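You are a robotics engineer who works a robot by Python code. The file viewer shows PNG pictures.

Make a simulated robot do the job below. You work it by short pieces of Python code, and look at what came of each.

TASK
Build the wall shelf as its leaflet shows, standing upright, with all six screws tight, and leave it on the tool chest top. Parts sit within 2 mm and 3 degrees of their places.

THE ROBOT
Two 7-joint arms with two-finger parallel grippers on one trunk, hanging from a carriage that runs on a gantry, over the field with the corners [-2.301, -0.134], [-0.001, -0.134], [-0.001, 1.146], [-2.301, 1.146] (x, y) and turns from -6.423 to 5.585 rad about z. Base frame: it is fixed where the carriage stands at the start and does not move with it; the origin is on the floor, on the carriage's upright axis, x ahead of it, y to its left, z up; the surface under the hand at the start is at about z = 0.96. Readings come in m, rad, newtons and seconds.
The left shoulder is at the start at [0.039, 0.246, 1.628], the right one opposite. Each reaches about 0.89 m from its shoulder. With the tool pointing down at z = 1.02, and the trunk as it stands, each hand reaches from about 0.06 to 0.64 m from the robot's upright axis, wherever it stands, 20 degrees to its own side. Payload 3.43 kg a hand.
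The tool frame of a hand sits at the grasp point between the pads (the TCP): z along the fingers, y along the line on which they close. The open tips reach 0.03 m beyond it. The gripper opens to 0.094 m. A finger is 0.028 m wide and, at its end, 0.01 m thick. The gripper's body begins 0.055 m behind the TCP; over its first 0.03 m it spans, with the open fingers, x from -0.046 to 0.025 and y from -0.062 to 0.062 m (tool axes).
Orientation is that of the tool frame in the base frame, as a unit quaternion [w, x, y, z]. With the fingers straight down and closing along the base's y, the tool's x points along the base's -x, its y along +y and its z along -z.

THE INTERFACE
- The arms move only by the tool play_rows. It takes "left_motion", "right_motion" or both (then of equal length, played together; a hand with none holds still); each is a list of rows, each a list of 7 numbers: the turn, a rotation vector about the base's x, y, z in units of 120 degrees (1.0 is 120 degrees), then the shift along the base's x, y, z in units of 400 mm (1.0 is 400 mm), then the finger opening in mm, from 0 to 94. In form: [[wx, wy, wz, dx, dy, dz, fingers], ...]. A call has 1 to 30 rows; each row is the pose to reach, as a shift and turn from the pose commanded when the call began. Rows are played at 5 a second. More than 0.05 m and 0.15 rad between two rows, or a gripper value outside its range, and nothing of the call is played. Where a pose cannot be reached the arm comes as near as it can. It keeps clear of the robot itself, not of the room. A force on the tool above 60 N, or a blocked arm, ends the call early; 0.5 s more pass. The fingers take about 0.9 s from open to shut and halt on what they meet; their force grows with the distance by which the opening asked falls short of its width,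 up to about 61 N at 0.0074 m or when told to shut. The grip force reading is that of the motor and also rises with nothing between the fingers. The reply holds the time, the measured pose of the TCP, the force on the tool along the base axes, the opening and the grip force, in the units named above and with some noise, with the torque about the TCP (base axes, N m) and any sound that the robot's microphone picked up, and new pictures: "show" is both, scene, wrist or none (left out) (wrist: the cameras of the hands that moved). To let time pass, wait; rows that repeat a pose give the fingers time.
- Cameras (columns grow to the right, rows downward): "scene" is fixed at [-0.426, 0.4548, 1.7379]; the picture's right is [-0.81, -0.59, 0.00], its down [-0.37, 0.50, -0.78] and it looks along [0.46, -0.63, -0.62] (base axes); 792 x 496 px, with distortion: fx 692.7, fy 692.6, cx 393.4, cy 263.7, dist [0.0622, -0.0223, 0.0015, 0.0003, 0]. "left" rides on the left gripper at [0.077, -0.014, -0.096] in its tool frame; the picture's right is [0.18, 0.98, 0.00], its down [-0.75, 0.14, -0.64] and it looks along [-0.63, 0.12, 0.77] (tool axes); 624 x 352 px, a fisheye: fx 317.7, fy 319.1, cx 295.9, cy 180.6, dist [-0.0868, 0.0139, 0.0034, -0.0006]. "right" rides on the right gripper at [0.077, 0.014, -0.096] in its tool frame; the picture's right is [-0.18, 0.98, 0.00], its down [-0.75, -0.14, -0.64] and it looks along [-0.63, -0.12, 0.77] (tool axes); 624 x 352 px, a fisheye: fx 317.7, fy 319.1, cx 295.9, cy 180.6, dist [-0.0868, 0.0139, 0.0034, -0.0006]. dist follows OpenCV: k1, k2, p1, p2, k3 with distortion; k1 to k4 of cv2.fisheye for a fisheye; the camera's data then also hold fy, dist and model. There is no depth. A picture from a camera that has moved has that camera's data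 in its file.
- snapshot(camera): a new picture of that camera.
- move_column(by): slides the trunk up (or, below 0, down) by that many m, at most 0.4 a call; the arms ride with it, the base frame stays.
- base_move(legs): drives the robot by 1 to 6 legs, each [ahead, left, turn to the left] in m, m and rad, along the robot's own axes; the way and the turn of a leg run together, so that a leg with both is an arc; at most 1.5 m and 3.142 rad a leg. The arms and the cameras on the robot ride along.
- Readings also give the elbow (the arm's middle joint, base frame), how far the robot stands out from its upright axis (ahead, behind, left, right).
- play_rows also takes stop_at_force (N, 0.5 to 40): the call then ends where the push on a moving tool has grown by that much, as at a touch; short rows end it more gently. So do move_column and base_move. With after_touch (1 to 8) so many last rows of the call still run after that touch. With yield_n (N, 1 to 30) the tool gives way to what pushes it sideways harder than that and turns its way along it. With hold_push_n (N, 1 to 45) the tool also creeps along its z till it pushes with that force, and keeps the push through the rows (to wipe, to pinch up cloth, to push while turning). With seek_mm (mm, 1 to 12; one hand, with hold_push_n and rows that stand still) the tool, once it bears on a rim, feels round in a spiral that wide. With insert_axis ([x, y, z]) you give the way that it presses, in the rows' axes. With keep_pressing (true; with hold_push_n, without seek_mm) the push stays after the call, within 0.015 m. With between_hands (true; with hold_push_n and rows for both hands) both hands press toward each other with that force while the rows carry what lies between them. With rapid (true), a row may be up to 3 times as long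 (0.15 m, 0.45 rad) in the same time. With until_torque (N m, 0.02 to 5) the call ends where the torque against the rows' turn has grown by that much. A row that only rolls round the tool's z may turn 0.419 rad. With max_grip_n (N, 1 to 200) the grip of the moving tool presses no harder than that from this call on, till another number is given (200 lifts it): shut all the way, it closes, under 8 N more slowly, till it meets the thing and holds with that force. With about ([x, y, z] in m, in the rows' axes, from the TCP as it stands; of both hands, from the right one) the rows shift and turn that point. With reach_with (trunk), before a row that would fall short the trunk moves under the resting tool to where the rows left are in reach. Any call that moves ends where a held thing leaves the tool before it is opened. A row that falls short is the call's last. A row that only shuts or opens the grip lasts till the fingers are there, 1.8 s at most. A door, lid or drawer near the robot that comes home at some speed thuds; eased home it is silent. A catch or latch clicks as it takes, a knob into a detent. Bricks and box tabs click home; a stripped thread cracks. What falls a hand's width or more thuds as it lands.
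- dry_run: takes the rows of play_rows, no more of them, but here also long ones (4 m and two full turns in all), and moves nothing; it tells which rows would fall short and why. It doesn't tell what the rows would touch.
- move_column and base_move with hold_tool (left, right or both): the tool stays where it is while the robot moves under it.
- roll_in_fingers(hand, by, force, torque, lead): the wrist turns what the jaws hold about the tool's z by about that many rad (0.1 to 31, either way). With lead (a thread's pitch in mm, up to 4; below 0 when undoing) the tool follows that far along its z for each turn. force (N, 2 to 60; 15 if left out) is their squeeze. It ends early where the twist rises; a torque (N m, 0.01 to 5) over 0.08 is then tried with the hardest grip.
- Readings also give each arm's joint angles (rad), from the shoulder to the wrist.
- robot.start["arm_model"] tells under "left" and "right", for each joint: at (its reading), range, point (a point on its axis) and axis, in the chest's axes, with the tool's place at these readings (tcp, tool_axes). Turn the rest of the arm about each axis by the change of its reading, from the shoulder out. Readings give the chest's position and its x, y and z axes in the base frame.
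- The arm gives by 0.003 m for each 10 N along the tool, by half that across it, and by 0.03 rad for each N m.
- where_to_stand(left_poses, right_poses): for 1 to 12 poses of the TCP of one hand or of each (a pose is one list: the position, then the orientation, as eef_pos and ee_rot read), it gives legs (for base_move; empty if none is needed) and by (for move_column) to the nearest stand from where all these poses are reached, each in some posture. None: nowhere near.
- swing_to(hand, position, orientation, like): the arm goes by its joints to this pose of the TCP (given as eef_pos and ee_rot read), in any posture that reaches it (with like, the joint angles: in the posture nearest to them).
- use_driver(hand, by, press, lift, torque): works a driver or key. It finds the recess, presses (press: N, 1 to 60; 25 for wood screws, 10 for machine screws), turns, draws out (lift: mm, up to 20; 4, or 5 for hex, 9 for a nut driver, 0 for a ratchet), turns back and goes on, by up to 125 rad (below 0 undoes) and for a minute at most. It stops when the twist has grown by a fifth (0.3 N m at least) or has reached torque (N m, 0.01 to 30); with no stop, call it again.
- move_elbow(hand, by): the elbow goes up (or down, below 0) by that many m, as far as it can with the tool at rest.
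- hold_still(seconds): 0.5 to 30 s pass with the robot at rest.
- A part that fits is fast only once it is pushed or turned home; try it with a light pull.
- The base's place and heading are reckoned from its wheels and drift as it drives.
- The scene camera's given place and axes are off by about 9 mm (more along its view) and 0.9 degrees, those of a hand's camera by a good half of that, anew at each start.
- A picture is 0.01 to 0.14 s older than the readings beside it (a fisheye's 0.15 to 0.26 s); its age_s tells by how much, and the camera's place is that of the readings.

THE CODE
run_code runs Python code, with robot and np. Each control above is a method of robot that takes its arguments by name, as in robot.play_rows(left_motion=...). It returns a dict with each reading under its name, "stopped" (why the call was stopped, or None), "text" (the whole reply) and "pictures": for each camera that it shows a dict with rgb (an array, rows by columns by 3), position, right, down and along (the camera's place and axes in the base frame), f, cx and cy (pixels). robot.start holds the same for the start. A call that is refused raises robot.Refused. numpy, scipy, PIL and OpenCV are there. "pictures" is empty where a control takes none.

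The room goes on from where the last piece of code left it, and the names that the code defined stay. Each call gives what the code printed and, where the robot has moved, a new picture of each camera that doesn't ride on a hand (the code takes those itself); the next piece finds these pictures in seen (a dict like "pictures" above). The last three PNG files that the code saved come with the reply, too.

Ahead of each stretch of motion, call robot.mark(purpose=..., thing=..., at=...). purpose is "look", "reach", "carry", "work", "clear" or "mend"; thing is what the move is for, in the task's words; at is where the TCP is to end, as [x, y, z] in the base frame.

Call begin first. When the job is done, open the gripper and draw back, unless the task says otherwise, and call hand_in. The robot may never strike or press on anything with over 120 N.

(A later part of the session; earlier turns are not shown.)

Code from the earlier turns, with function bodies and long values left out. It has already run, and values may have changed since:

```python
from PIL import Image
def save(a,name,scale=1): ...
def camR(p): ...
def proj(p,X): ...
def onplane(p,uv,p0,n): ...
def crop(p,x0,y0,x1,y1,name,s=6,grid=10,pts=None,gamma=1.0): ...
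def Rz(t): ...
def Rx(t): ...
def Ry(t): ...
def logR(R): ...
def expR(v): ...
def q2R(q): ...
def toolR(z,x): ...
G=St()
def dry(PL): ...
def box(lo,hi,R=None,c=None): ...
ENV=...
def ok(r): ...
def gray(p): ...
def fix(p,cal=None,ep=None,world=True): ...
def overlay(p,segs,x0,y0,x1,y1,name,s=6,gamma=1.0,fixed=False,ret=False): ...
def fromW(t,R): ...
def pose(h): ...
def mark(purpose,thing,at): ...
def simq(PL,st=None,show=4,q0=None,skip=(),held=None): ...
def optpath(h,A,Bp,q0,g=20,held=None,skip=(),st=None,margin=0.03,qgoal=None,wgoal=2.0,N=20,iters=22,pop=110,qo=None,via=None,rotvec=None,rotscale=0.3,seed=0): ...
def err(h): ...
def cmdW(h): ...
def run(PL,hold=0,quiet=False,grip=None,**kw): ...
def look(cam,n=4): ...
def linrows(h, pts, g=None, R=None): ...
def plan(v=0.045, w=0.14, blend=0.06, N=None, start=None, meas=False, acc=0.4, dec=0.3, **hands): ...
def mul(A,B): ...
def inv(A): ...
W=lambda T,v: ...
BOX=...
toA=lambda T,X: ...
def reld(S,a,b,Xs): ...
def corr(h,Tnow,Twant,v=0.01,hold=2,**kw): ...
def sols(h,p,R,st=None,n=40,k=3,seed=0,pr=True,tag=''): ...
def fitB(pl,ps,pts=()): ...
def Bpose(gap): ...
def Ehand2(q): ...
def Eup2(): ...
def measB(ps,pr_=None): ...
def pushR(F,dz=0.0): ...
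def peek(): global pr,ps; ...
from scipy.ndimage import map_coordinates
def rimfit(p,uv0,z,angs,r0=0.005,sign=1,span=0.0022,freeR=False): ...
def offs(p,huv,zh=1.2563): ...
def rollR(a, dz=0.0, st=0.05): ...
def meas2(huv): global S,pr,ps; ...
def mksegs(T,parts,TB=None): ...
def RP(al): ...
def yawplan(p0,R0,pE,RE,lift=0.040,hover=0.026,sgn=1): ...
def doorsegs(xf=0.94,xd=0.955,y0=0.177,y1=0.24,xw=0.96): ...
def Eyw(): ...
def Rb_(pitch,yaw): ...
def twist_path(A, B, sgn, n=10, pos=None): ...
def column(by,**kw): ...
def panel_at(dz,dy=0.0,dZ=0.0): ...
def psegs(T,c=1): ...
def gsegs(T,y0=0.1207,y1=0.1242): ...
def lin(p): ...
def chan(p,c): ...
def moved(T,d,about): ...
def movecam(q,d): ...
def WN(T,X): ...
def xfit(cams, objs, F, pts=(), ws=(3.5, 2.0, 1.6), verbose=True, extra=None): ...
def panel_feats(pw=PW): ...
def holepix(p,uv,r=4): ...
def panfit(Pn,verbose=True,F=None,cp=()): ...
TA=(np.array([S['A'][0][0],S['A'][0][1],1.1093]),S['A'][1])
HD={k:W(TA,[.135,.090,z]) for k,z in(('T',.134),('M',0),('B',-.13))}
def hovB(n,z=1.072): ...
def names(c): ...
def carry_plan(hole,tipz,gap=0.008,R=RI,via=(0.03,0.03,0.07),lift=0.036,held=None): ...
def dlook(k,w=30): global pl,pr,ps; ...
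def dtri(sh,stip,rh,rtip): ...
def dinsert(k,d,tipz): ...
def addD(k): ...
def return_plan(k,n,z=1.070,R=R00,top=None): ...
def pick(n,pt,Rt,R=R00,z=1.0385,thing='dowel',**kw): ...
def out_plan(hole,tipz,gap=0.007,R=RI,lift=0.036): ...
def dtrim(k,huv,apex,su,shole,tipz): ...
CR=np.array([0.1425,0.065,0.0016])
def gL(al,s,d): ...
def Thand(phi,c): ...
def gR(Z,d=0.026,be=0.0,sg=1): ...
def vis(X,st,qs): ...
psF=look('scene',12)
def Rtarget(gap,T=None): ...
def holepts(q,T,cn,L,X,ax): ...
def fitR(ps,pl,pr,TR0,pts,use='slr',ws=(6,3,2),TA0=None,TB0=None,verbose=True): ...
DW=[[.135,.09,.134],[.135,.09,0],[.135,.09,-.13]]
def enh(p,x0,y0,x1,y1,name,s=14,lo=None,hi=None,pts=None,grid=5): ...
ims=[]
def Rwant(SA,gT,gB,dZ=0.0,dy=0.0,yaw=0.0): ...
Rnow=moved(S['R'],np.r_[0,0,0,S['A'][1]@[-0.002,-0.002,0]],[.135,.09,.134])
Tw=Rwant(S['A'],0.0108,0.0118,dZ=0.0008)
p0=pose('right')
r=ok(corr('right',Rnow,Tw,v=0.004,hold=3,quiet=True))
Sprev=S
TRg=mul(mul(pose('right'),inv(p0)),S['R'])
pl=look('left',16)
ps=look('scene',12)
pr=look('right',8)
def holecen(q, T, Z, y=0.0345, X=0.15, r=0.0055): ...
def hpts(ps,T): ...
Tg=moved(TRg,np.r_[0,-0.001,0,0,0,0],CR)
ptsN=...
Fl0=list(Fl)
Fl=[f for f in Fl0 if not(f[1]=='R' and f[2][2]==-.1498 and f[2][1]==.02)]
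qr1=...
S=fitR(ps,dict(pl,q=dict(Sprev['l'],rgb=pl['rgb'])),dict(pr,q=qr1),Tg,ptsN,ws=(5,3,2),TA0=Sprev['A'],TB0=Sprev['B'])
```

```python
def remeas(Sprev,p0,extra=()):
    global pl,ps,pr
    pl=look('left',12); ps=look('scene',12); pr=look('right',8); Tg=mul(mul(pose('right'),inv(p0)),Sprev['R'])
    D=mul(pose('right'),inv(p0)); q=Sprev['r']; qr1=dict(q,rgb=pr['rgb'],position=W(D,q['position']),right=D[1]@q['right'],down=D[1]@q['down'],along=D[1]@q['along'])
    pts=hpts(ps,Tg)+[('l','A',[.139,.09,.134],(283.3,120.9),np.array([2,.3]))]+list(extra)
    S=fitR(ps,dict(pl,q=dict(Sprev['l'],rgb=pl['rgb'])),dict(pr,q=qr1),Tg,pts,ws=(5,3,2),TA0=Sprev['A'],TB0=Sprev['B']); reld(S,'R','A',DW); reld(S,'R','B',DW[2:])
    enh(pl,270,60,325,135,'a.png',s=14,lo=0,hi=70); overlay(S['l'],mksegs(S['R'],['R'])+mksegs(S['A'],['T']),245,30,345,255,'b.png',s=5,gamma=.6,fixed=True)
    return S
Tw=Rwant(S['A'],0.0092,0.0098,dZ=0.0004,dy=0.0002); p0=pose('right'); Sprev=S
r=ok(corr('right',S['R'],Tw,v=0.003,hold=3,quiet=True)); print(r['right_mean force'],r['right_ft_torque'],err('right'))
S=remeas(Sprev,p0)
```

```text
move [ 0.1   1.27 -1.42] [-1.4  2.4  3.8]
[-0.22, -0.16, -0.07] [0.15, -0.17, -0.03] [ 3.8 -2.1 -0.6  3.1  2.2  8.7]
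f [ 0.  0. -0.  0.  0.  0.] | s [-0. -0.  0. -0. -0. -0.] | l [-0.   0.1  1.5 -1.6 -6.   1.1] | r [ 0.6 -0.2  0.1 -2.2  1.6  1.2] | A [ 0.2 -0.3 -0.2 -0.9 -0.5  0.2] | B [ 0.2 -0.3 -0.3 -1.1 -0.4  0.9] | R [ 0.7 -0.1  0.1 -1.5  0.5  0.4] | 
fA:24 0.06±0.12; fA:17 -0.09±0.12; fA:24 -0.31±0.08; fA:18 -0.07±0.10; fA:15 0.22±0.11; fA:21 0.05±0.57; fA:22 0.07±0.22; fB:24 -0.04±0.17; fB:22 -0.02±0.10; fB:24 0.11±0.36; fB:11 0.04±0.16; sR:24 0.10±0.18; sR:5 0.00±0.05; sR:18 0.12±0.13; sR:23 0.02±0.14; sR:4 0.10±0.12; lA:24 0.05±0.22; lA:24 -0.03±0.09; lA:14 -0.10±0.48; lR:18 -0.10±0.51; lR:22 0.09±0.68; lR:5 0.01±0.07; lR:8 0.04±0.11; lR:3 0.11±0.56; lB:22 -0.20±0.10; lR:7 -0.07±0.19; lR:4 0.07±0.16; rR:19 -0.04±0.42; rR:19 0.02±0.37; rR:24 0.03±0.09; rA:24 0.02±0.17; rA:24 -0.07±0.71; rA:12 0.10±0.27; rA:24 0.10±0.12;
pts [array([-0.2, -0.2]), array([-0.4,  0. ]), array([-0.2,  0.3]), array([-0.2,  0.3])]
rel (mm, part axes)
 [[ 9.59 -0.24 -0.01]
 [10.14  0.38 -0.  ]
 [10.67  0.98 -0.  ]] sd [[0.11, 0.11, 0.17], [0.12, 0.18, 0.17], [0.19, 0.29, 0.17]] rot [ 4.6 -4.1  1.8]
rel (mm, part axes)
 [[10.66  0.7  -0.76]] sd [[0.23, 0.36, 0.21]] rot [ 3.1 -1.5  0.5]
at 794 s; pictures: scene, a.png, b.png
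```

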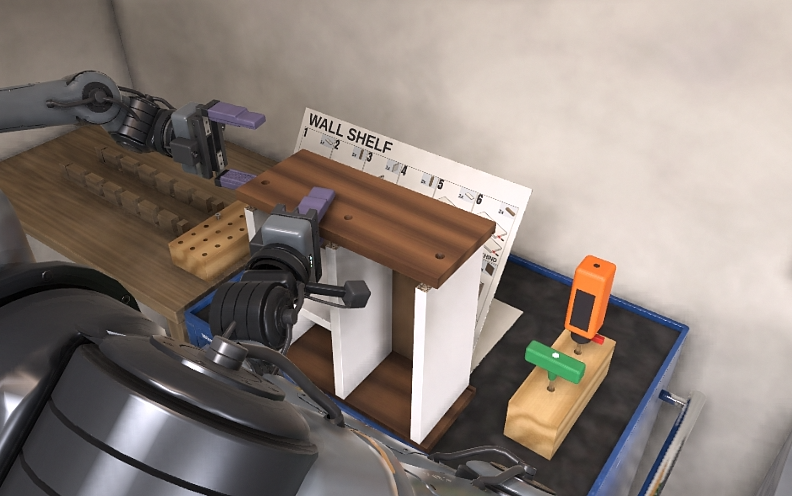

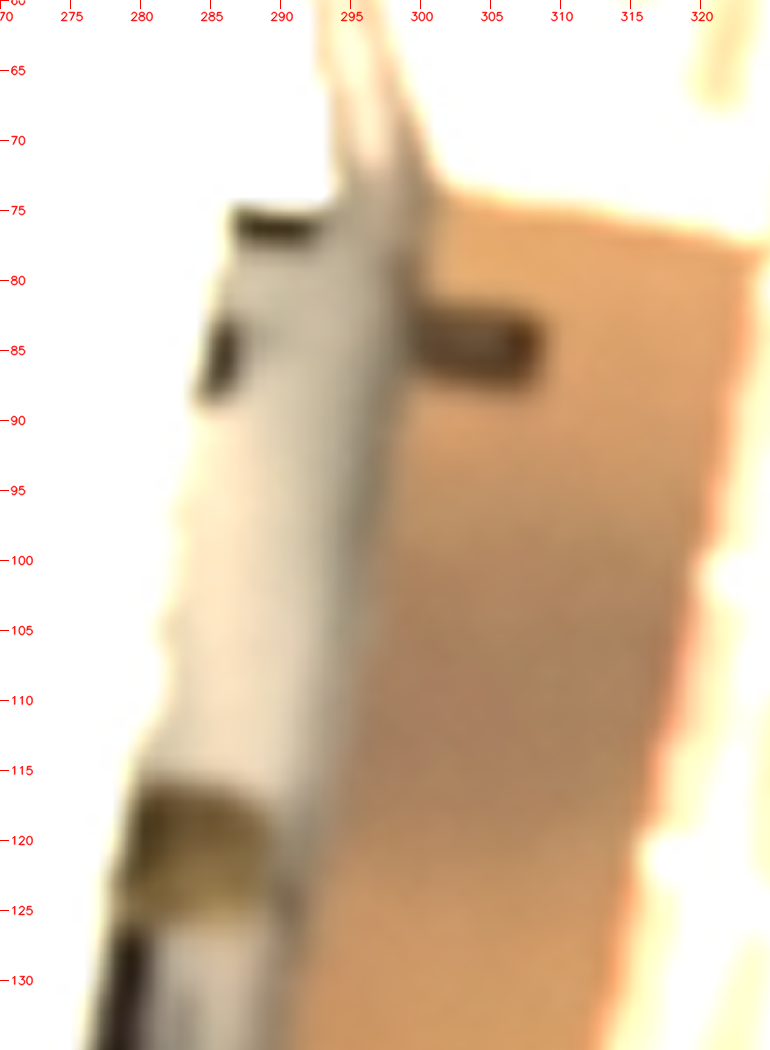

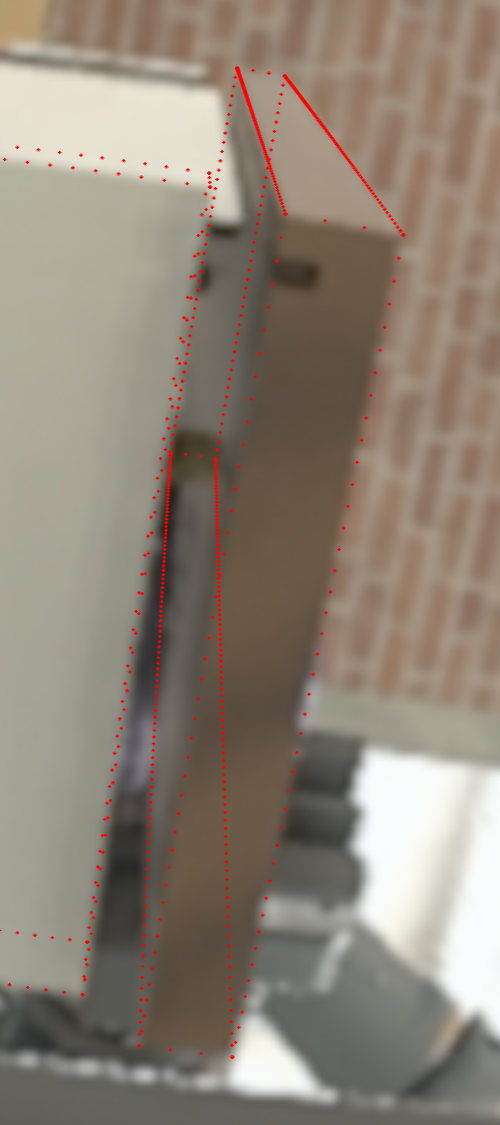

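```python
p0=pose('right'); Sprev=S; c0,Rc=cmdW('right'); w=np.array([0,0,-0.002]); d=np.array([0.0004,0.0002,0])
mark('work','right side',c0-[0,0,0.009])
PL={'right':((c0,Rc,0.),[(c0+d+[0,0,-0.001*(i+1)],expR(w)@Rc,0.) for i in range(10)])}
r=run(PL,stop_at_force=7,quiet=True); print(r['stopped'],r['right_force'],r['right_ft_torque'],(pose('right')[0]-p0[0])*1000)
S=remeas(Sprev,p0)
```

```text
None [-0.2, 0.0, 4.4] [-0.12, -0.21, 0.69] [ 0.6353  0.7199 -6.591 ]
f [-0.  0. -0.  0.  0. -0.] | s [ 0. -0.  0. -0. -0.  0.] | l [-2.5 -1.8 -2.6  1.1 13.8 -7. ] | r [-0.8  0.   1.7  5.4  7.4 -2.6] | A [-0.4  0.1  0.2 -1.  -3.7  1.6] | B [ 0.  -0.1 -0.2 -0.9 -0.8  1.7] | R [-0.1  0.   0.8  2.5  3.3 -3.1] | 
fA:24 0.01±0.15; fA:17 -0.08±0.13; fA:24 -0.03±0.18; fA:18 -0.05±0.12; fA:15 0.05±0.12; fA:20 0.26±0.23; fA:22 0.08±0.26; fB:24 -0.08±0.16; fB:22 0.02±0.15; fB:24 0.16±0.37; fB:11 0.05±0.15; sR:24 0.16±0.21; sR:5 0.11±0.07; sR:18 -0.01±0.05; sR:23 -0.09±0.09; sR:4 0.09±0.11; lA:24 -0.13±0.47; lA:24 -0.08±0.09; lA:12 -0.11±0.84; lR:19 0.28±0.45; lR:23 -0.67±0.51; lR:5 0.10±0.10; lR:6 -0.09±0.39; lR:2 -1.01±0.00; lB:22 -0.34±0.08; lR:2 -0.52±0.11; lR:3 0.31±0.25; rR:19 0.00±0.62; rR:18 -0.08±0.49; rR:24 -0.06±0.17; rA:24 -0.15±0.23; rA:24 -0.12±0.45; rA:15 0.16±0.15; rA:23 0.10±0.10;
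pts [array([-0.4,  0.2]), array([-0.8,  0.1]), array([-0.1, -0.2]), array([0. , 1.8])]
rel (mm, part axes)
 [[ 3.74  0.25  1.18]
 [ 5.05 -0.18  1.18]
 [ 6.33 -0.59  1.19]] sd [[0.12, 0.11, 0.19], [0.12, 0.19, 0.19], [0.18, 0.32, 0.19]] rot [ -3.1  -9.8 -11.3]
rel (mm, part axes)
 [[ 6.25 -0.91 -0.47]] sd [[0.22, 0.36, 0.2]] rot [ -4.8  -4.3 -12.7]
at 796 s; pictures: scene, a.png, b.png
```

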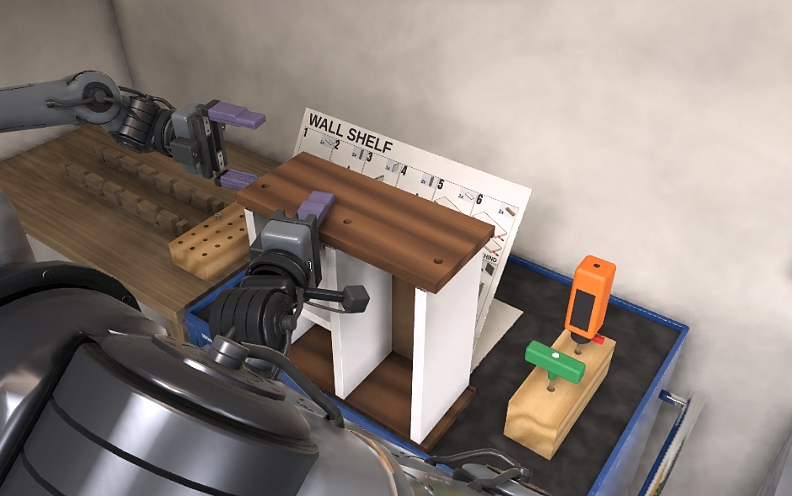

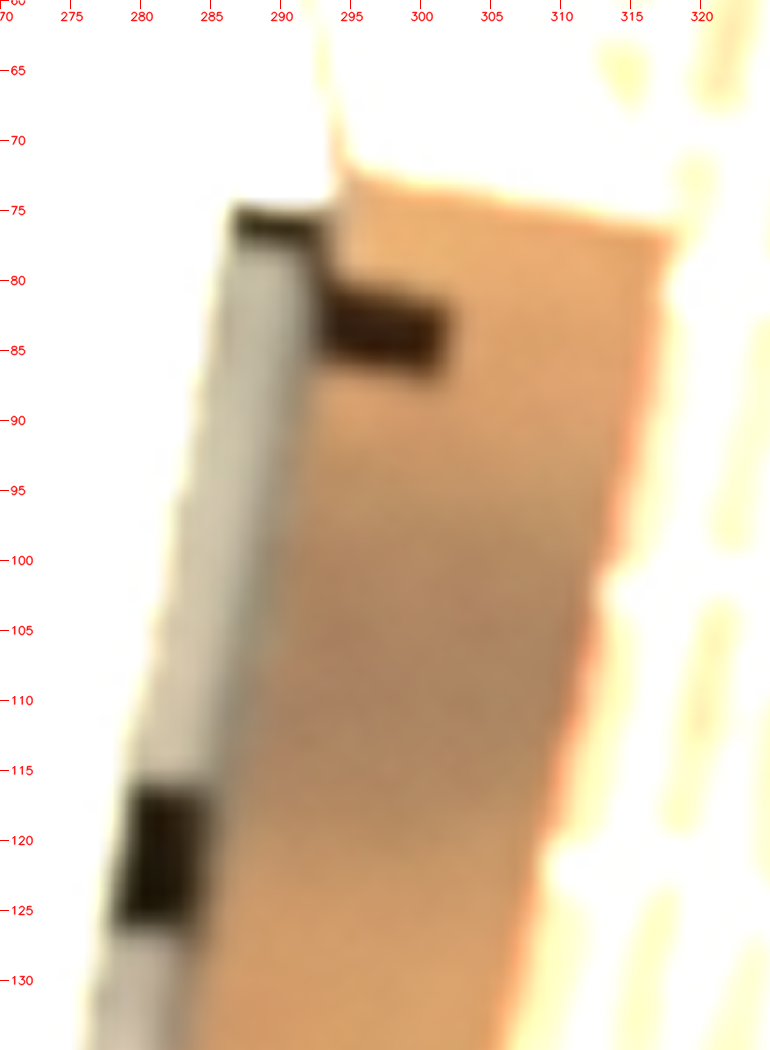

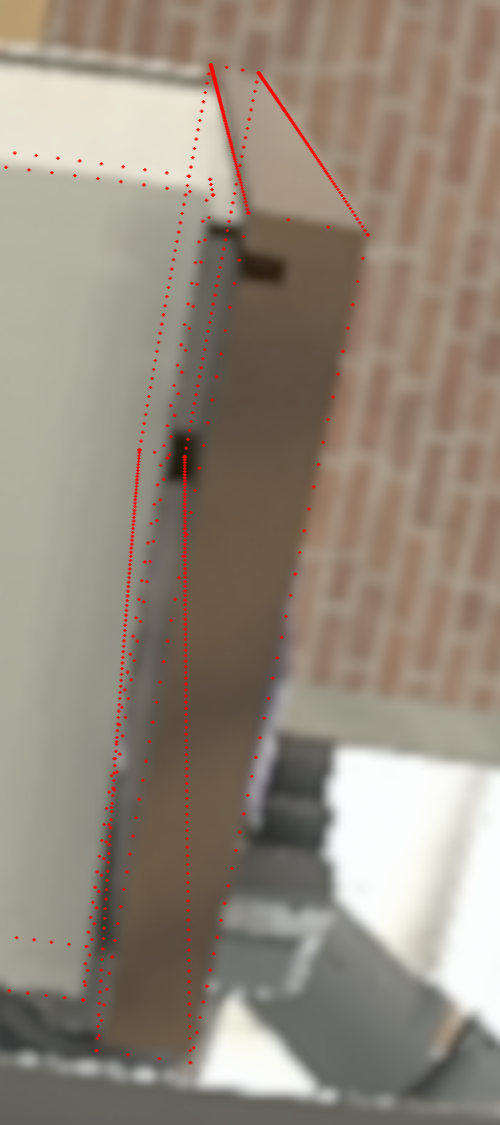

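```python
q=dict(Sprev['l'],rgb=pl['rgb']); SA=Sprev['A']
def onZ(q,uv,Z,T): return toA(T,onplane(q,uv,W(T,[0,0,Z]),T[1][:,2]))
print('panel end',onZ(q,[(290,74.9),(290,77.6),(293.2,76.5)],0.1315,SA)); print('groove',onZ(q,[(294,80.2),(293.3,85.7),(302,84)],0.1535,SA))
print('R corners',onZ(q,[(294.6,72.5),(318,76.3)],0.1535,SA))
enh(pl,275,35,325,95,'a.png',s=16,lo=0,hi=230); enh(pl,280,62,312,92,'b.png',s=28,lo=0,hi=120)
crop(ps,400,225,510,310,'c.png',s=10,grid=10)
```

```text
panel end [[0.1383 0.1236 0.1315]
 [0.1386 0.1217 0.1315]
 [0.1407 0.1229 0.1315]]
groove [[0.1404 0.1241 0.1535]
 [0.1405 0.1205 0.1535]
 [0.1457 0.1225 0.1535]]
R corners [[0.1399 0.1291 0.1535]
 [0.1546 0.1292 0.1535]]
at 796 s; pictures: a.png, b.png, c.png
```

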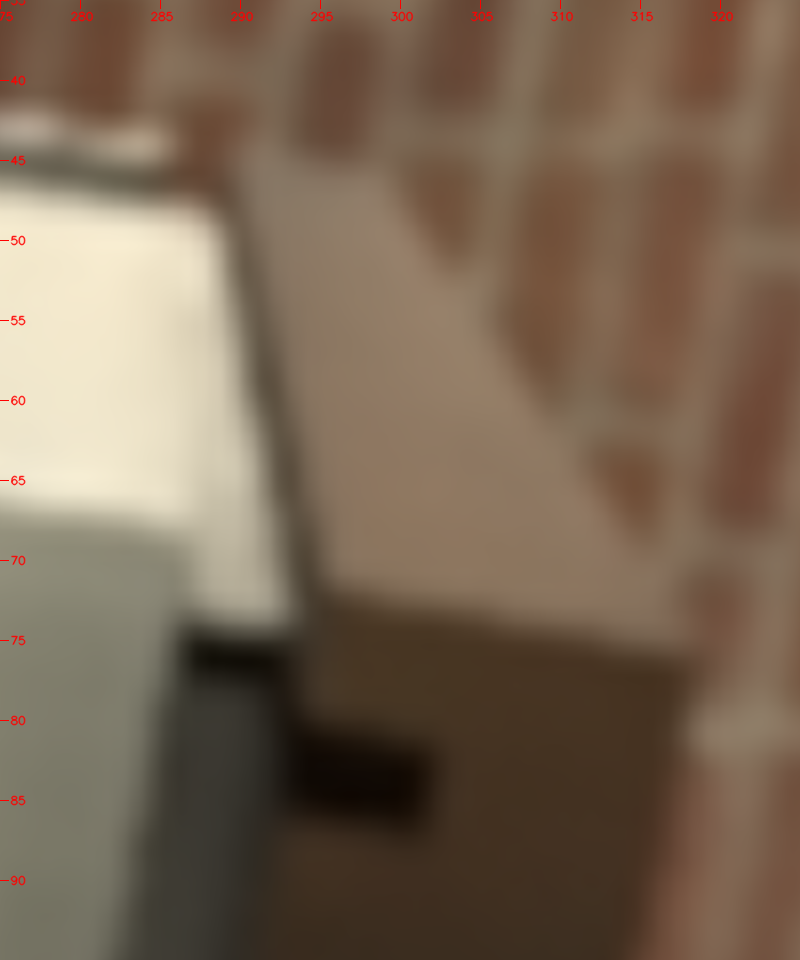

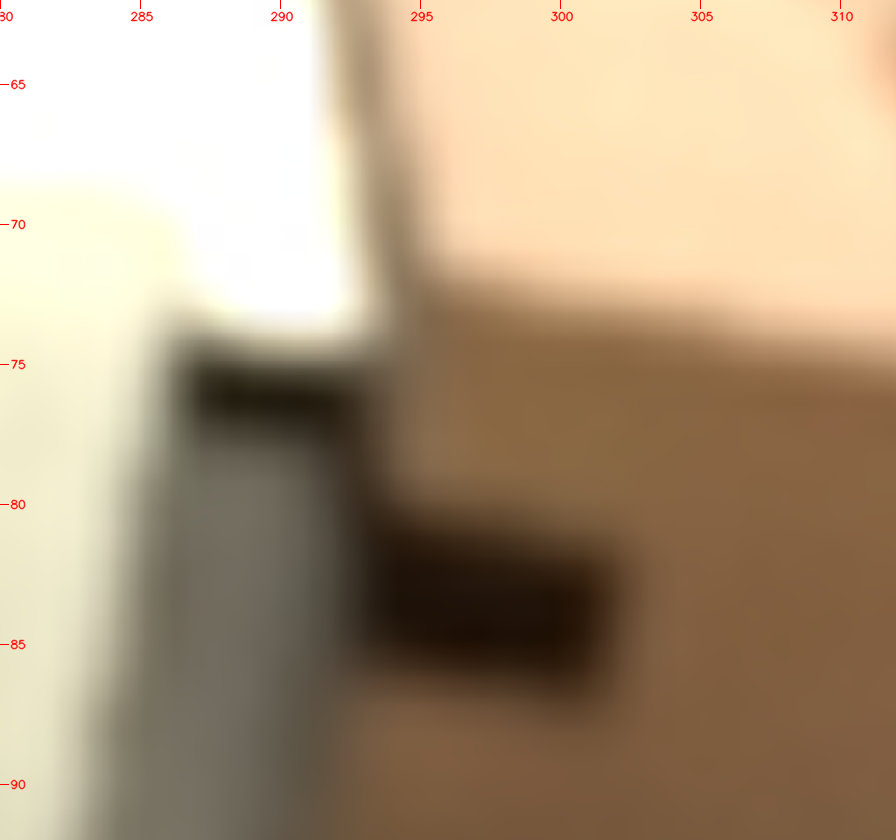

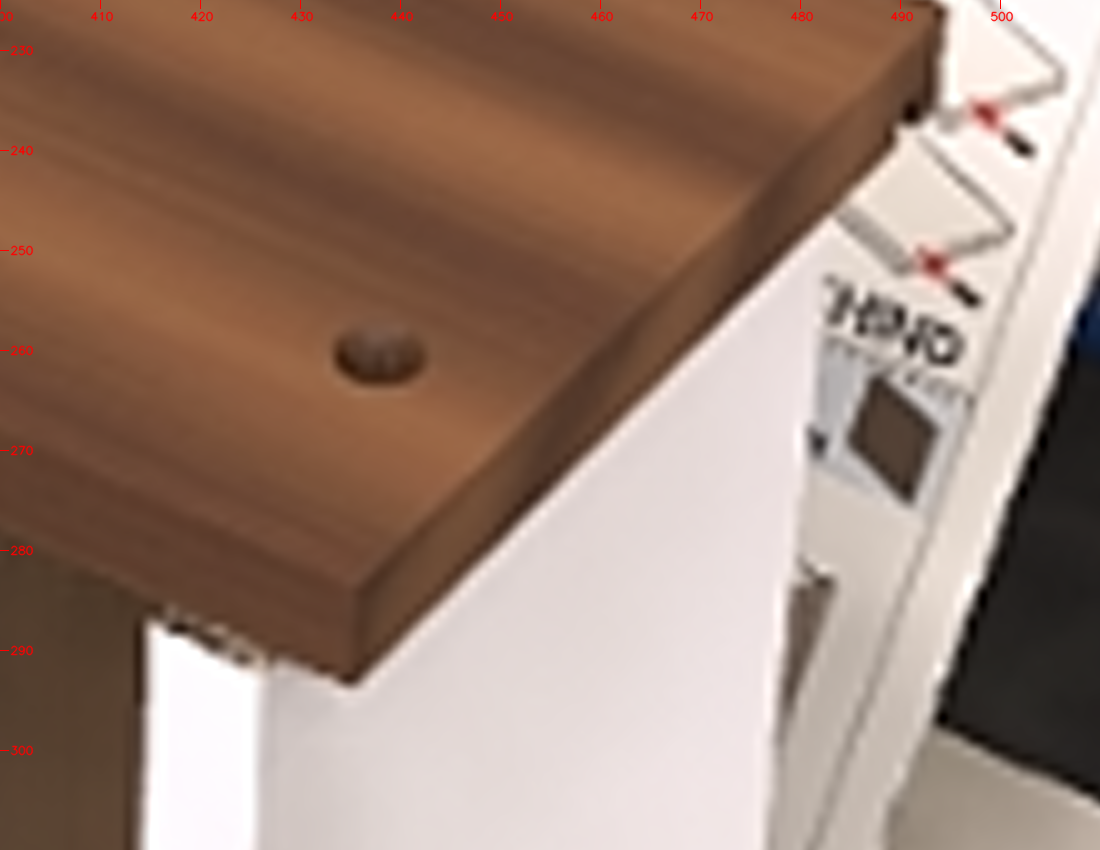

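```python
TAs=Sprev['A']; print(TAs[0],logR(TAs[1]@TA[1].T))
ENV['w_R']=box(BOX['R'][0],BOX['R'][1],TA[1],TA[0]+[0,0,0.005])
def RD(yaw,tx=0,ty=0): return toolR([tx,ty,-1],[np.cos(yaw),np.sin(yaw),0])
for k,h in (('T','left'),('M','left'),('B','left'),('M','right'),('B','right')):
    for t in (0,0.15):
        o=[]
        for yaw in (-1.57,-0.8,0,0.8) if h=='left' else (-1.57,-2.4,3.14,2.4):
            p=HD[k]+[0,-0.004,0.05]; sh=np.array([0.23 if h=='left' else -0.26,0.42]); dv=(p[:2]-sh); dv/=np.linalg.norm(dv)
            res=sols(h,p,RD(yaw,*(dv*t)),n=6,pr=False); o.append('%.1f:%s'%(yaw,'%.2f j7 %.1f'%(res[0][0],res[0][1][6]) if res else '-'))
        print(k,h,t,o)
```

```text
[ 0.015  -0.0388  1.1081] [-0.0074 -0.0021  0.0019]
T left 0 ['-1.6:0.00 j7 -0.6', '-0.8:0.00 j7 0.1', '0.0:0.08 j7 1.3', '0.8:0.32 j7 1.9']
T left 0.15 ['-1.6:0.00 j7 -0.2', '-0.8:0.00 j7 0.6', '0.0:0.14 j7 1.3', '0.8:0.38 j7 2.0']
M left 0 ['-1.6:0.00 j7 0.1', '-0.8:0.03 j7 0.8', '0.0:0.24 j7 1.4', '0.8:0.20 j7 1.9']
M left 0.15 ['-1.6:0.00 j7 0.1', '-0.8:0.09 j7 0.8', '0.0:0.32 j7 1.4', '0.8:0.28 j7 2.1']
B left 0 ['-1.6:-', '-0.8:-', '0.0:-', '0.8:-']
B left 0.15 ['-1.6:0.00 j7 -0.5', '-0.8:0.04 j7 0.9', '0.0:0.09 j7 1.4', '0.8:0.12 j7 2.0']
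M right 0 ['-1.6:0.00 j7 0.2', '-2.4:0.06 j7 0.9', '3.1:0.27 j7 1.4', '2.4:0.18 j7 2.0']
M right 0.15 ['-1.6:0.00 j7 -0.3', '-2.4:0.12 j7 1.0', '3.1:0.35 j7 1.5', '2.4:0.26 j7 2.1']
B right 0 ['-1.6:0.00 j7 -0.5', '-2.4:0.00 j7 0.3', '3.1:0.13 j7 1.4', '2.4:0.31 j7 2.0']
B right 0.15 ['-1.6:0.00 j7 -0.4', '-2.4:0.00 j7 0.8', '3.1:0.18 j7 1.4', '2.4:0.36 j7 2.0']
at 796 s; pictures: none, as the robot has not moved
```

```python
RPR=RD(0.55,-0.03,-0.07); zt_=RPR[:,2]
def ppt(k,h,R=RPR,dy=-0.004): return HD[k]+[0,dy,0.015+h]-0.029*R[:,2]
hv=(ppt('M',0.014),RPR); G.held['right']=None
Wl=optpath('left',cmdW('left'),hv,G.r['left_joint angles'],g=40,qgoal=np.array([1.9,0.05,-2.0,1.3,-1.15,0.5,1.75]),wgoal=0.5,margin=0.03,via=[0.05,0,0.06])
n=len(Wl); PLl=plan(left=[(p,R,max(0,94-94*(i+1)/(n*0.6)),0.03) for i,(p,R) in enumerate(Wl)]); simq(PLl,show=2); dry(PLl)
```

```text
opt cost 8.12 min clear 0.039 q end [ 1.91  0.06 -1.91  1.28 -1.31  0.36  1.72]
left
  1 [ 0.273 -0.136  1.273] e0.000 mg0.75 [ 0.9   0.91 -1.02  1.2  -0.72  1.17 -0.81] el[0.5  0.22 1.37] w_R 0.073 oth0.19 cg0.189 
  3 [ 0.319 -0.136  1.318] e0.000 mg0.55 [ 1.18  0.91 -1.3   1.01 -0.87  1.45 -0.69] el[0.5  0.2  1.42] w_R 0.118 oth0.23 cg0.183 
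  5 [ 0.351 -0.131  1.349] e0.000 mg0.36 [ 1.52  0.9  -1.78  0.93 -0.83  1.64 -0.5 ] el[0.49 0.18 1.48] w_R 0.162 oth0.27 cg0.180 
  7 [ 0.358 -0.122  1.361] e0.000 mg0.40 [ 1.79  0.87 -2.11  1.   -0.83  1.61 -0.4 ] el[0.49 0.18 1.54] w_R 0.181 oth0.29 cg0.182 
  9 [ 0.349 -0.112  1.367] e0.000 mg0.29 [ 1.99  0.85 -2.28  1.13 -0.93  1.43 -0.35] el[0.49 0.18 1.58] w_R 0.176 oth0.28 cg0.188 
  11 [ 0.324 -0.102  1.375] e0.000 mg0.33 [ 2.09  0.84 -2.23  1.3  -1.09  1.16 -0.21] el[0.48 0.19 1.6 ] w_R 0.159 oth0.26 cg0.195 
  13 [ 0.279 -0.096  1.385] e0.000 mg0.30 [ 2.11  0.83 -2.09  1.47 -1.17  0.91  0.11] el[0.48 0.19 1.62] w_R 0.132 oth0.22 cg0.197 
  15 [ 0.221 -0.096  1.387] e0.000 mg0.29 [ 2.09  0.76 -1.97  1.57 -1.18  0.73  0.53] el[0.46 0.17 1.62] w_R 0.102 oth0.17 cg0.193 
  17 [ 0.162 -0.103  1.374] e0.000 mg0.28 [ 2.04  0.63 -1.9   1.61 -1.19  0.57  0.92] el[0.42 0.14 1.62] w_R 0.076 oth0.13 cg0.187 
  19 [ 0.105 -0.112  1.351] e0.000 mg0.25 [ 1.99  0.45 -1.87  1.57 -1.21  0.44  1.26] el[0.37 0.11 1.62] w_R 0.054 oth0.08 cg0.180 
  21 [ 0.052 -0.122  1.323] e0.000 mg0.20 [ 1.94  0.23 -1.88  1.43 -1.27  0.37  1.55] el[0.3  0.09 1.61] w_R 0.027 oth0.05 cg0.175 
  23 [ 0.02  -0.128  1.305] e0.000 mg0.16 [ 1.91  0.09 -1.9   1.3  -1.31  0.35  1.7 ] el[0.25 0.08 1.6 ] w_R 0.009 oth0.05 cg0.171 
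  24 [ 0.015 -0.129  1.302] e0.000 mg0.15 [ 1.9   0.06 -1.9   1.28 -1.31  0.35  1.72] el[0.24 0.07 1.6 ] w_R 0.006 oth0.05 cg0.171 
25 rows; dry: every row is in reach
at 796 s; pictures: scene
```

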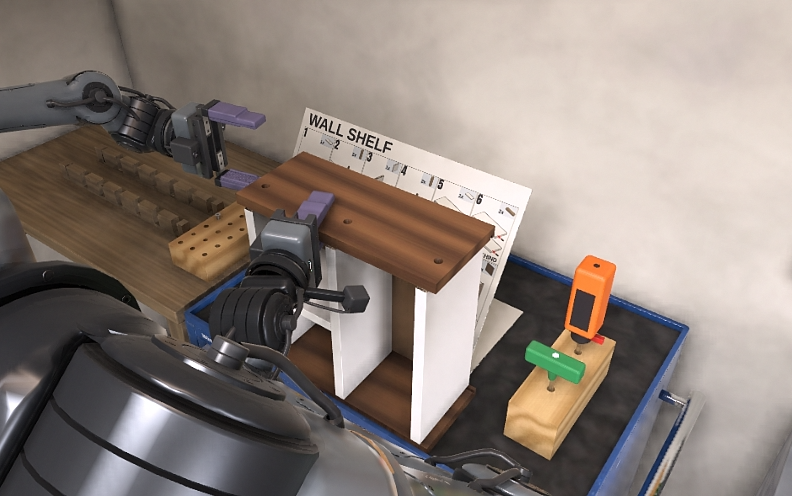

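```python
hv=(ppt('M',0.022),RPR); cands=[]
for seed,via in ((1,[0.02,0,0.06]),(2,[0.04,0,0.05])):
    Wl=optpath('left',cmdW('left'),hv,G.r['left_joint angles'],g=30,qgoal=np.array([1.9,0.05,-2.0,1.3,-1.15,0.5,1.75]),wgoal=0.3,margin=0.022,via=via,seed=seed,rotscale=0.15,iters=28)
    n=len(Wl); P_=plan(left=[(p,R,max(0,94-94*(i+1)/(n*0.5)),0.03) for i,(p,R) in enumerate(Wl)]); cands.append(P_); print(len(P_['left'][1]),max(p[0] for p,R in Wl))
PLl=min(cands,key=lambda P_:len(P_['left'][1])); simq(PLl,show=2)
```

```text
opt cost 7.76 min clear 0.043 q end [ 1.93  0.06 -1.92  1.28 -1.3   0.39  1.73]
24 0.370823796733998
opt cost 7.76 min clear 0.038 q end [ 1.93  0.06 -1.92  1.28 -1.3   0.38  1.72]
24 0.36633708770201534
left
  1 [ 0.278 -0.134  1.276] e0.000 mg0.74 [ 0.91  0.92 -1.02  1.19 -0.73  1.18 -0.81] el[0.5  0.22 1.37] w_R 0.077 oth0.19 cg0.188 
  3 [ 0.333 -0.129  1.326] e0.000 mg0.52 [ 1.23  0.94 -1.36  1.01 -0.87  1.49 -0.69] el[0.5  0.2  1.43] w_R 0.134 oth0.25 cg0.182 
  5 [ 0.365 -0.115  1.357] e0.000 mg0.36 [ 1.61  0.95 -1.87  1.   -0.83  1.64 -0.51] el[0.51 0.19 1.5 ] w_R 0.181 oth0.29 cg0.180 
  7 [ 0.37  -0.1    1.371] e0.000 mg0.36 [ 1.9   0.94 -2.21  1.11 -0.86  1.56 -0.42] el[0.5  0.2  1.55] w_R 0.197 oth0.30 cg0.183 
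  9 [ 0.356 -0.087  1.379] e0.000 mg0.28 [ 2.08  0.93 -2.29  1.27 -1.01  1.34 -0.35] el[0.5  0.21 1.59] w_R 0.189 oth0.29 cg0.191 
  11 [ 0.325 -0.08   1.387] e0.000 mg0.33 [ 2.14  0.95 -2.17  1.44 -1.13  1.05 -0.11] el[0.51 0.22 1.6 ] w_R 0.168 oth0.26 cg0.197 
  13 [ 0.279 -0.081  1.393] e0.000 mg0.30 [ 2.13  0.91 -2.05  1.57 -1.17  0.84  0.27] el[0.5  0.21 1.61] w_R 0.138 oth0.22 cg0.196 
  15 [ 0.221 -0.09   1.391] e0.000 mg0.30 [ 2.1   0.8  -1.95  1.63 -1.17  0.69  0.68] el[0.47 0.18 1.62] w_R 0.107 oth0.17 cg0.191 
  17 [ 0.158 -0.102  1.377] e0.000 mg0.29 [ 2.05  0.63 -1.89  1.62 -1.18  0.56  1.07] el[0.42 0.15 1.63] w_R 0.079 oth0.12 cg0.184 
  19 [ 0.092 -0.115  1.351] e0.000 mg0.24 [ 1.99  0.4  -1.88  1.54 -1.22  0.44  1.41] el[0.36 0.11 1.63] w_R 0.054 oth0.08 cg0.177 
  21 [ 0.036 -0.125  1.322] e0.000 mg0.19 [ 1.95  0.16 -1.9   1.37 -1.28  0.38  1.65] el[0.28 0.08 1.62] w_R 0.025 oth0.05 cg0.172 
  23 [ 0.015 -0.129  1.31 ] e0.000 mg0.16 [ 1.93  0.06 -1.91  1.28 -1.31  0.38  1.72] el[0.24 0.08 1.61] w_R 0.014 oth0.06 cg0.170
at 796 s; pictures: none, as the robot has not moved
```

```python
c0,Rc=cmdW('right'); N=len(PLl['left'][1]); PLr={'right':((c0,Rc,0.),[(c0,Rz(0.007*min(1,(i+1)/5))@Rc,0.) for i in range(N)])}
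mark('reach','right side',ppt('M',0.0)); r=ok(run({**PLl,**PLr},hold=0))
ps=look('scene'); pl=look('left'); pr=look('right'); save(pl['rgb'],'a.png',1.5); save(pr['rgb'],'b.png',1.5)
```

```text
t 801.0 stopped: None
  > left joints allow a turn about the tool's z of: [5.236, -1.222]
  > right joints allow a turn about the tool's z of: [4.887, -1.745]
  > stops so far: 1
  left p [0.0149, -0.1321, 1.3103] F [0.0, -0.1, 0.0] T [-0.02, 0.01, -0.03] open 0.0 gf 46.4 q [1.953, 0.051, -1.963, 1.279, -1.262, 0.422, 1.728] el [0.2349, 0.0771, 1.6191]
  right p [0.0564, -0.0654, 1.2557] F [-0.7, -0.4, 4.8] T [-0.12, -0.26, 0.69] open 0.0189 gf 61.0 q [0.663, 0.325, -1.602, 1.895, 1.225, -0.611, -1.354] el [-0.3244, 0.1635, 1.2412]
  pose left [ 0.0155 -0.1312  1.31  ] err [ 0.2 -2.1 -0.2  2.3  2.5 -4. ]
  pose right [ 0.0571 -0.0646  1.2547] err [  3.9  -1.7   2.4 -12.    1.9   1.8]
at 801 s; pictures: scene, a.png, b.png
```

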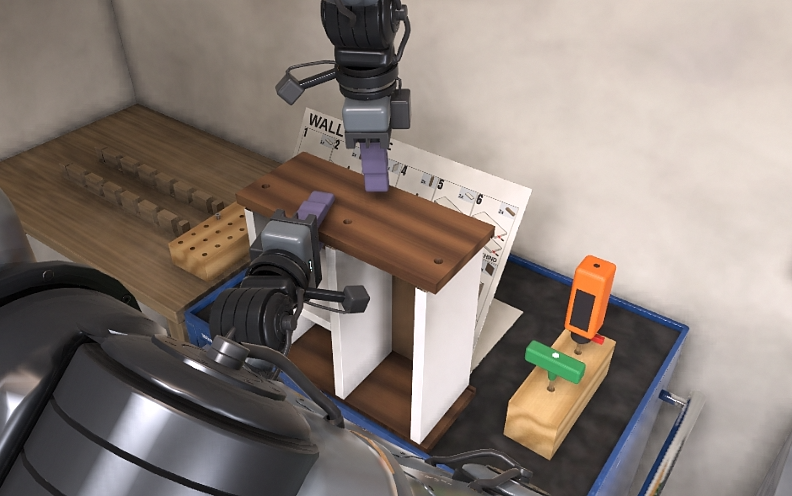

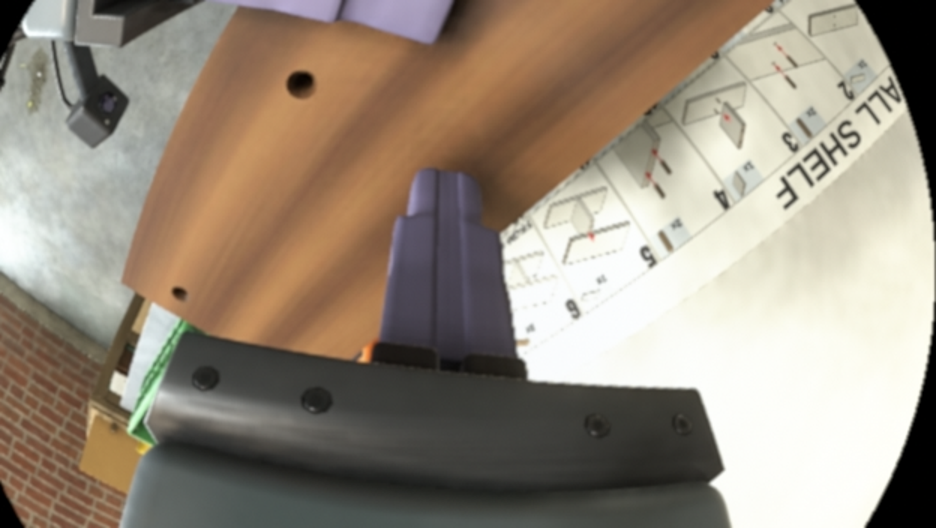

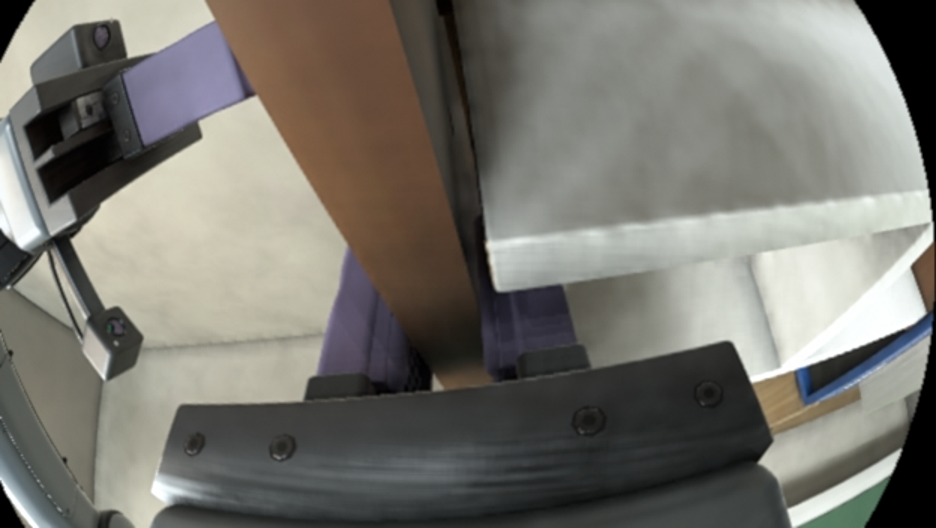

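```python
R0_=q2R(G.log[-3]['right_ee_rot'])
for l in G.log[-5:]: print(l['time_s'],l['right_eef_pos'],(logR(q2R(l['right_ee_rot'])@R0_.T)*1000).round(1),l['right_force'],l['right_ft_torque'],l['right_joint angles'])
d=np.abs(ps['rgb']-psF['rgb']).mean(2); 
a=np.dstack([gray(psF),gray(ps),gray(ps)]); crop({'rgb':a},235,190,500,460,'a.png',s=4,grid=20)
```

```text
791.7 [0.0553, -0.065, 1.2695] [ -6.  -14.   -1.4] [-0.1, -0.1, 1.4] [0.17, -0.15, -0.01] [0.73, 0.326, -1.649, 1.929, 1.278, -0.668, -1.349]
792.7 [0.0565, -0.0671, 1.2633] [-0.9 -3.  -8.6] [0.2, -1.0, 0.6] [0.16, -0.15, 0.01] [0.674, 0.319, -1.592, 1.911, 1.23, -0.644, -1.368]
793.6 [0.0561, -0.066, 1.2623] [0. 0. 0.] [0.3, 0.6, 0.6] [0.15, -0.17, -0.03] [0.675, 0.33, -1.595, 1.918, 1.222, -0.642, -1.36]
795.8 [0.0564, -0.0653, 1.2559] [-20.   -0.8  -2.7] [-0.2, 0.0, 4.4] [-0.12, -0.21, 0.69] [0.663, 0.323, -1.602, 1.895, 1.227, -0.611, -1.354]
801.0 [0.0564, -0.0654, 1.2557] [-15.8  -0.    0.3] [-0.7, -0.4, 4.8] [-0.12, -0.26, 0.69] [0.663, 0.325, -1.602, 1.895, 1.225, -0.611, -1.354]
at 801 s; pictures: a.png
```

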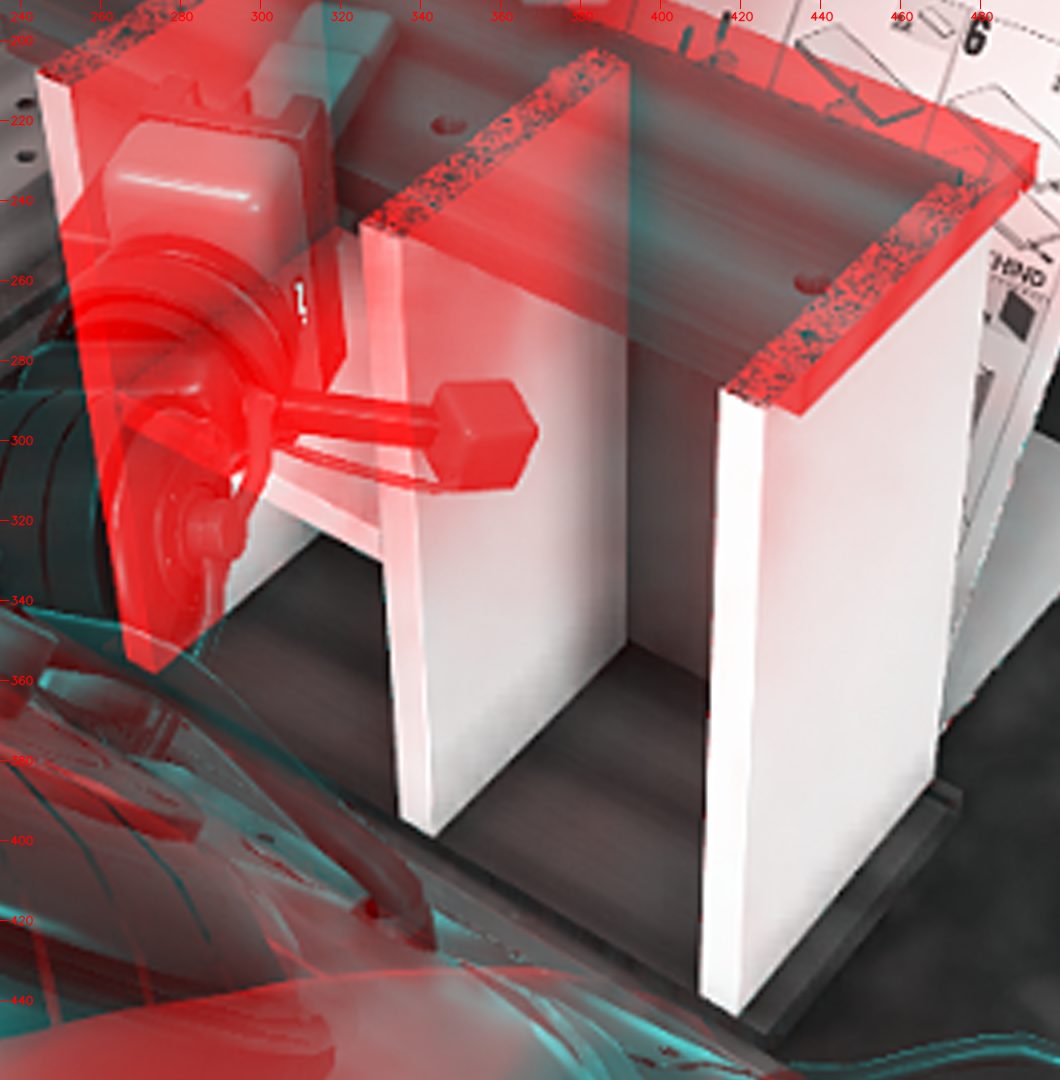

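```python
mark('work','right side',ppt('M',0.0)); c0,RL=cmdW('left'); cR,Rc=cmdW('right')
PLl=linrows('left',[(c0+[0,0.001,-0.016],0.006),(c0+[0.001,0.003,-0.034],0.003)],g=0); N=len(PLl['left'][1])
PLr={'right':((cR,Rc,0.),[(cR+[0,0,-0.001*np.clip((i-3)/5,0,1)],Rc,0.) for i in range(N)])}
r=run({**PLl,**PLr},hold=2,quiet=True)
def rep(r):
    print(r['stopped'],'L',r.get('left_mean force'),r['left_ft_torque'],pose('left')[0],'R',r.get('right_mean force'),r['right_ft_torque'],pose('right')[0])
rep(r); ps=look('scene',8); pr=look('right',8); crop(ps,400,225,510,310,'c.png',s=10,grid=10); crop(pr,250,0,420,210,'b.png',s=5,grid=10,gamma=.7)
```

```text
None L [0.51, 4.14, 31.18] [0.33, -0.26, 0.08] [ 0.0151 -0.13    1.29  ] R [-1.35, 1.17, 3.74] [0.03, 0.05, -0.79] [ 0.057  -0.0651  1.2518]
at 804 s; pictures: scene, c.png, b.png
```

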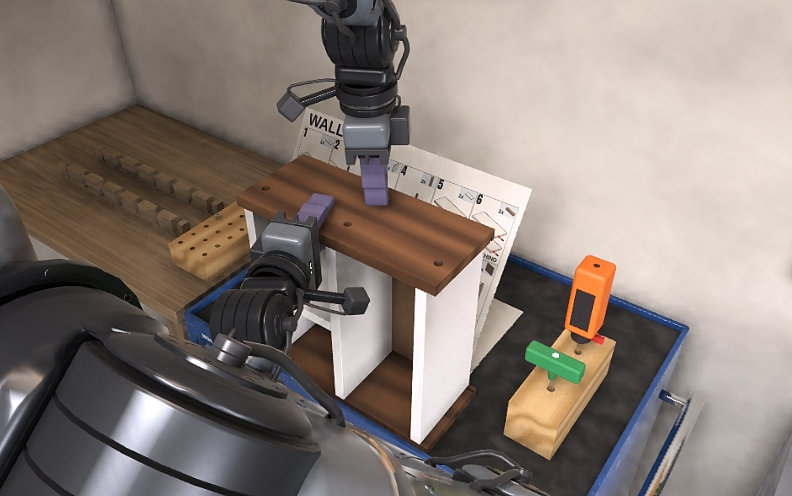

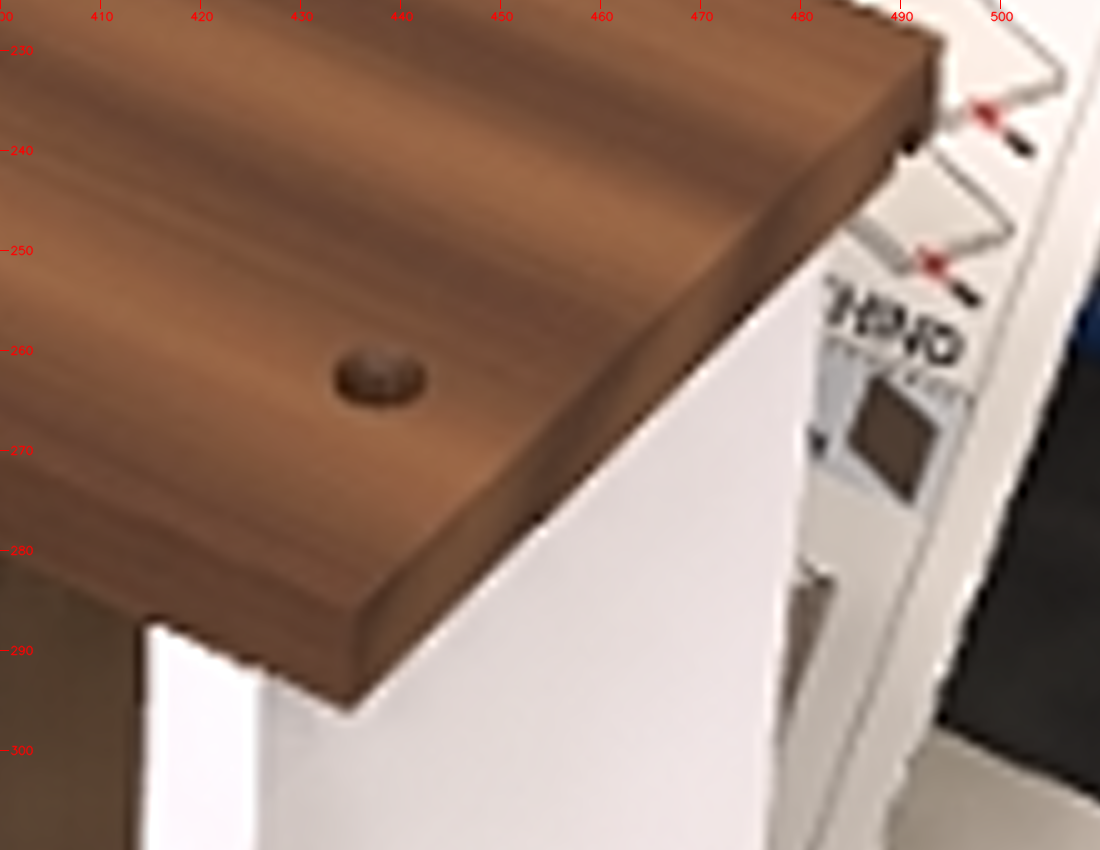

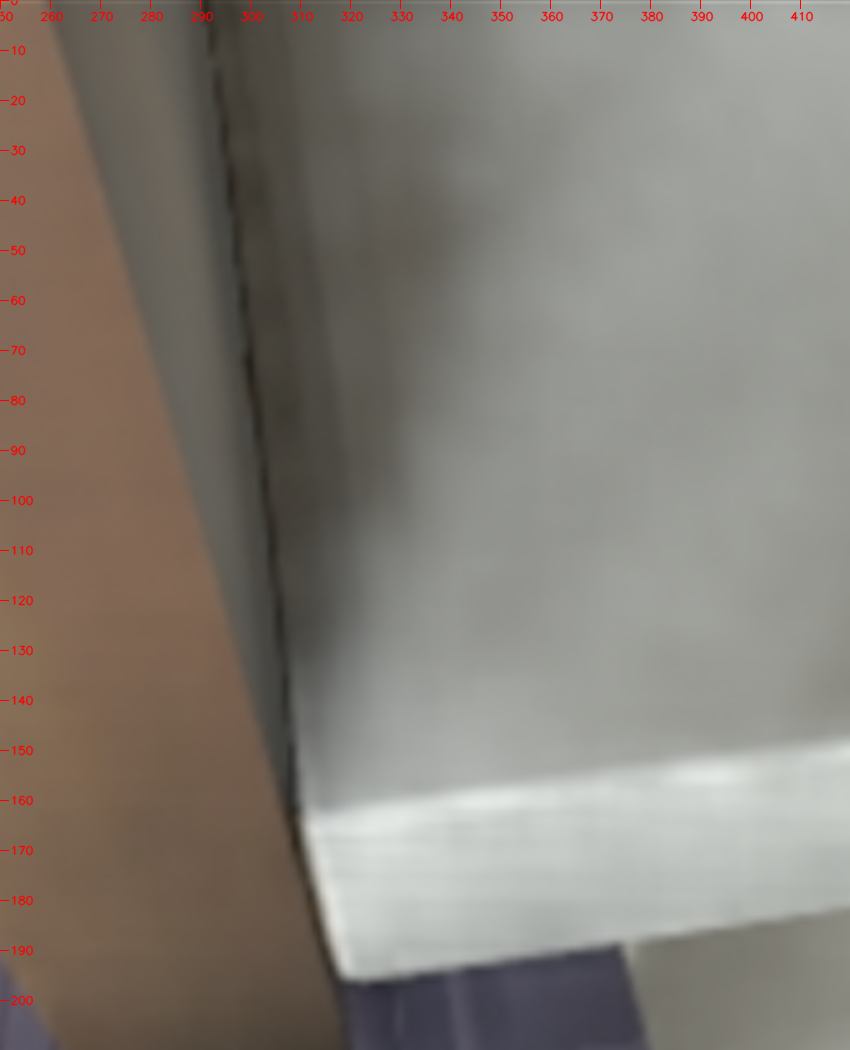

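```python
c0,RL=cmdW('left'); r=run(linrows('left',[(c0+[0.0005,0.0015,-0.009],0.003)],g=0),hold=2,quiet=True); rep(r); print(r['text'][-300:])
ps=look('scene',8); pr=look('right',8); crop(ps,400,225,510,310,'c.png',s=10,grid=10); crop(pr,250,0,420,210,'b.png',s=5,grid=10,gamma=.7); crop(ps,228,170,288,230,'a.png',s=14,grid=10)
```

```text
None L [-0.31, 5.4, 48.45] [0.46, -0.54, 0.02] [ 0.0152 -0.1293  1.2892] R [-1.44, 2.92, 2.1] [0.14, -0.35, 0.75] [ 0.0571 -0.0649  1.2512]
: [5.061, -1.222]
trunk travel left (down, up): [-0.653, 0.128]
robot x, y, heading: [-0.0179, 0.4284, -1.514]
stands out: [0.608, 0.094, 0.316, 0.381]
chest position: [-0.0157, 0.4242, 1.4997]
chest axes: [[0.0583, -0.9983, 0.0023], [0.9983, 0.0583, -0.0001], [-0.0001, 0.0023, 1.0]]
stops so far: 1
at 805 s; pictures: scene, c.png, b.png, a.png
```

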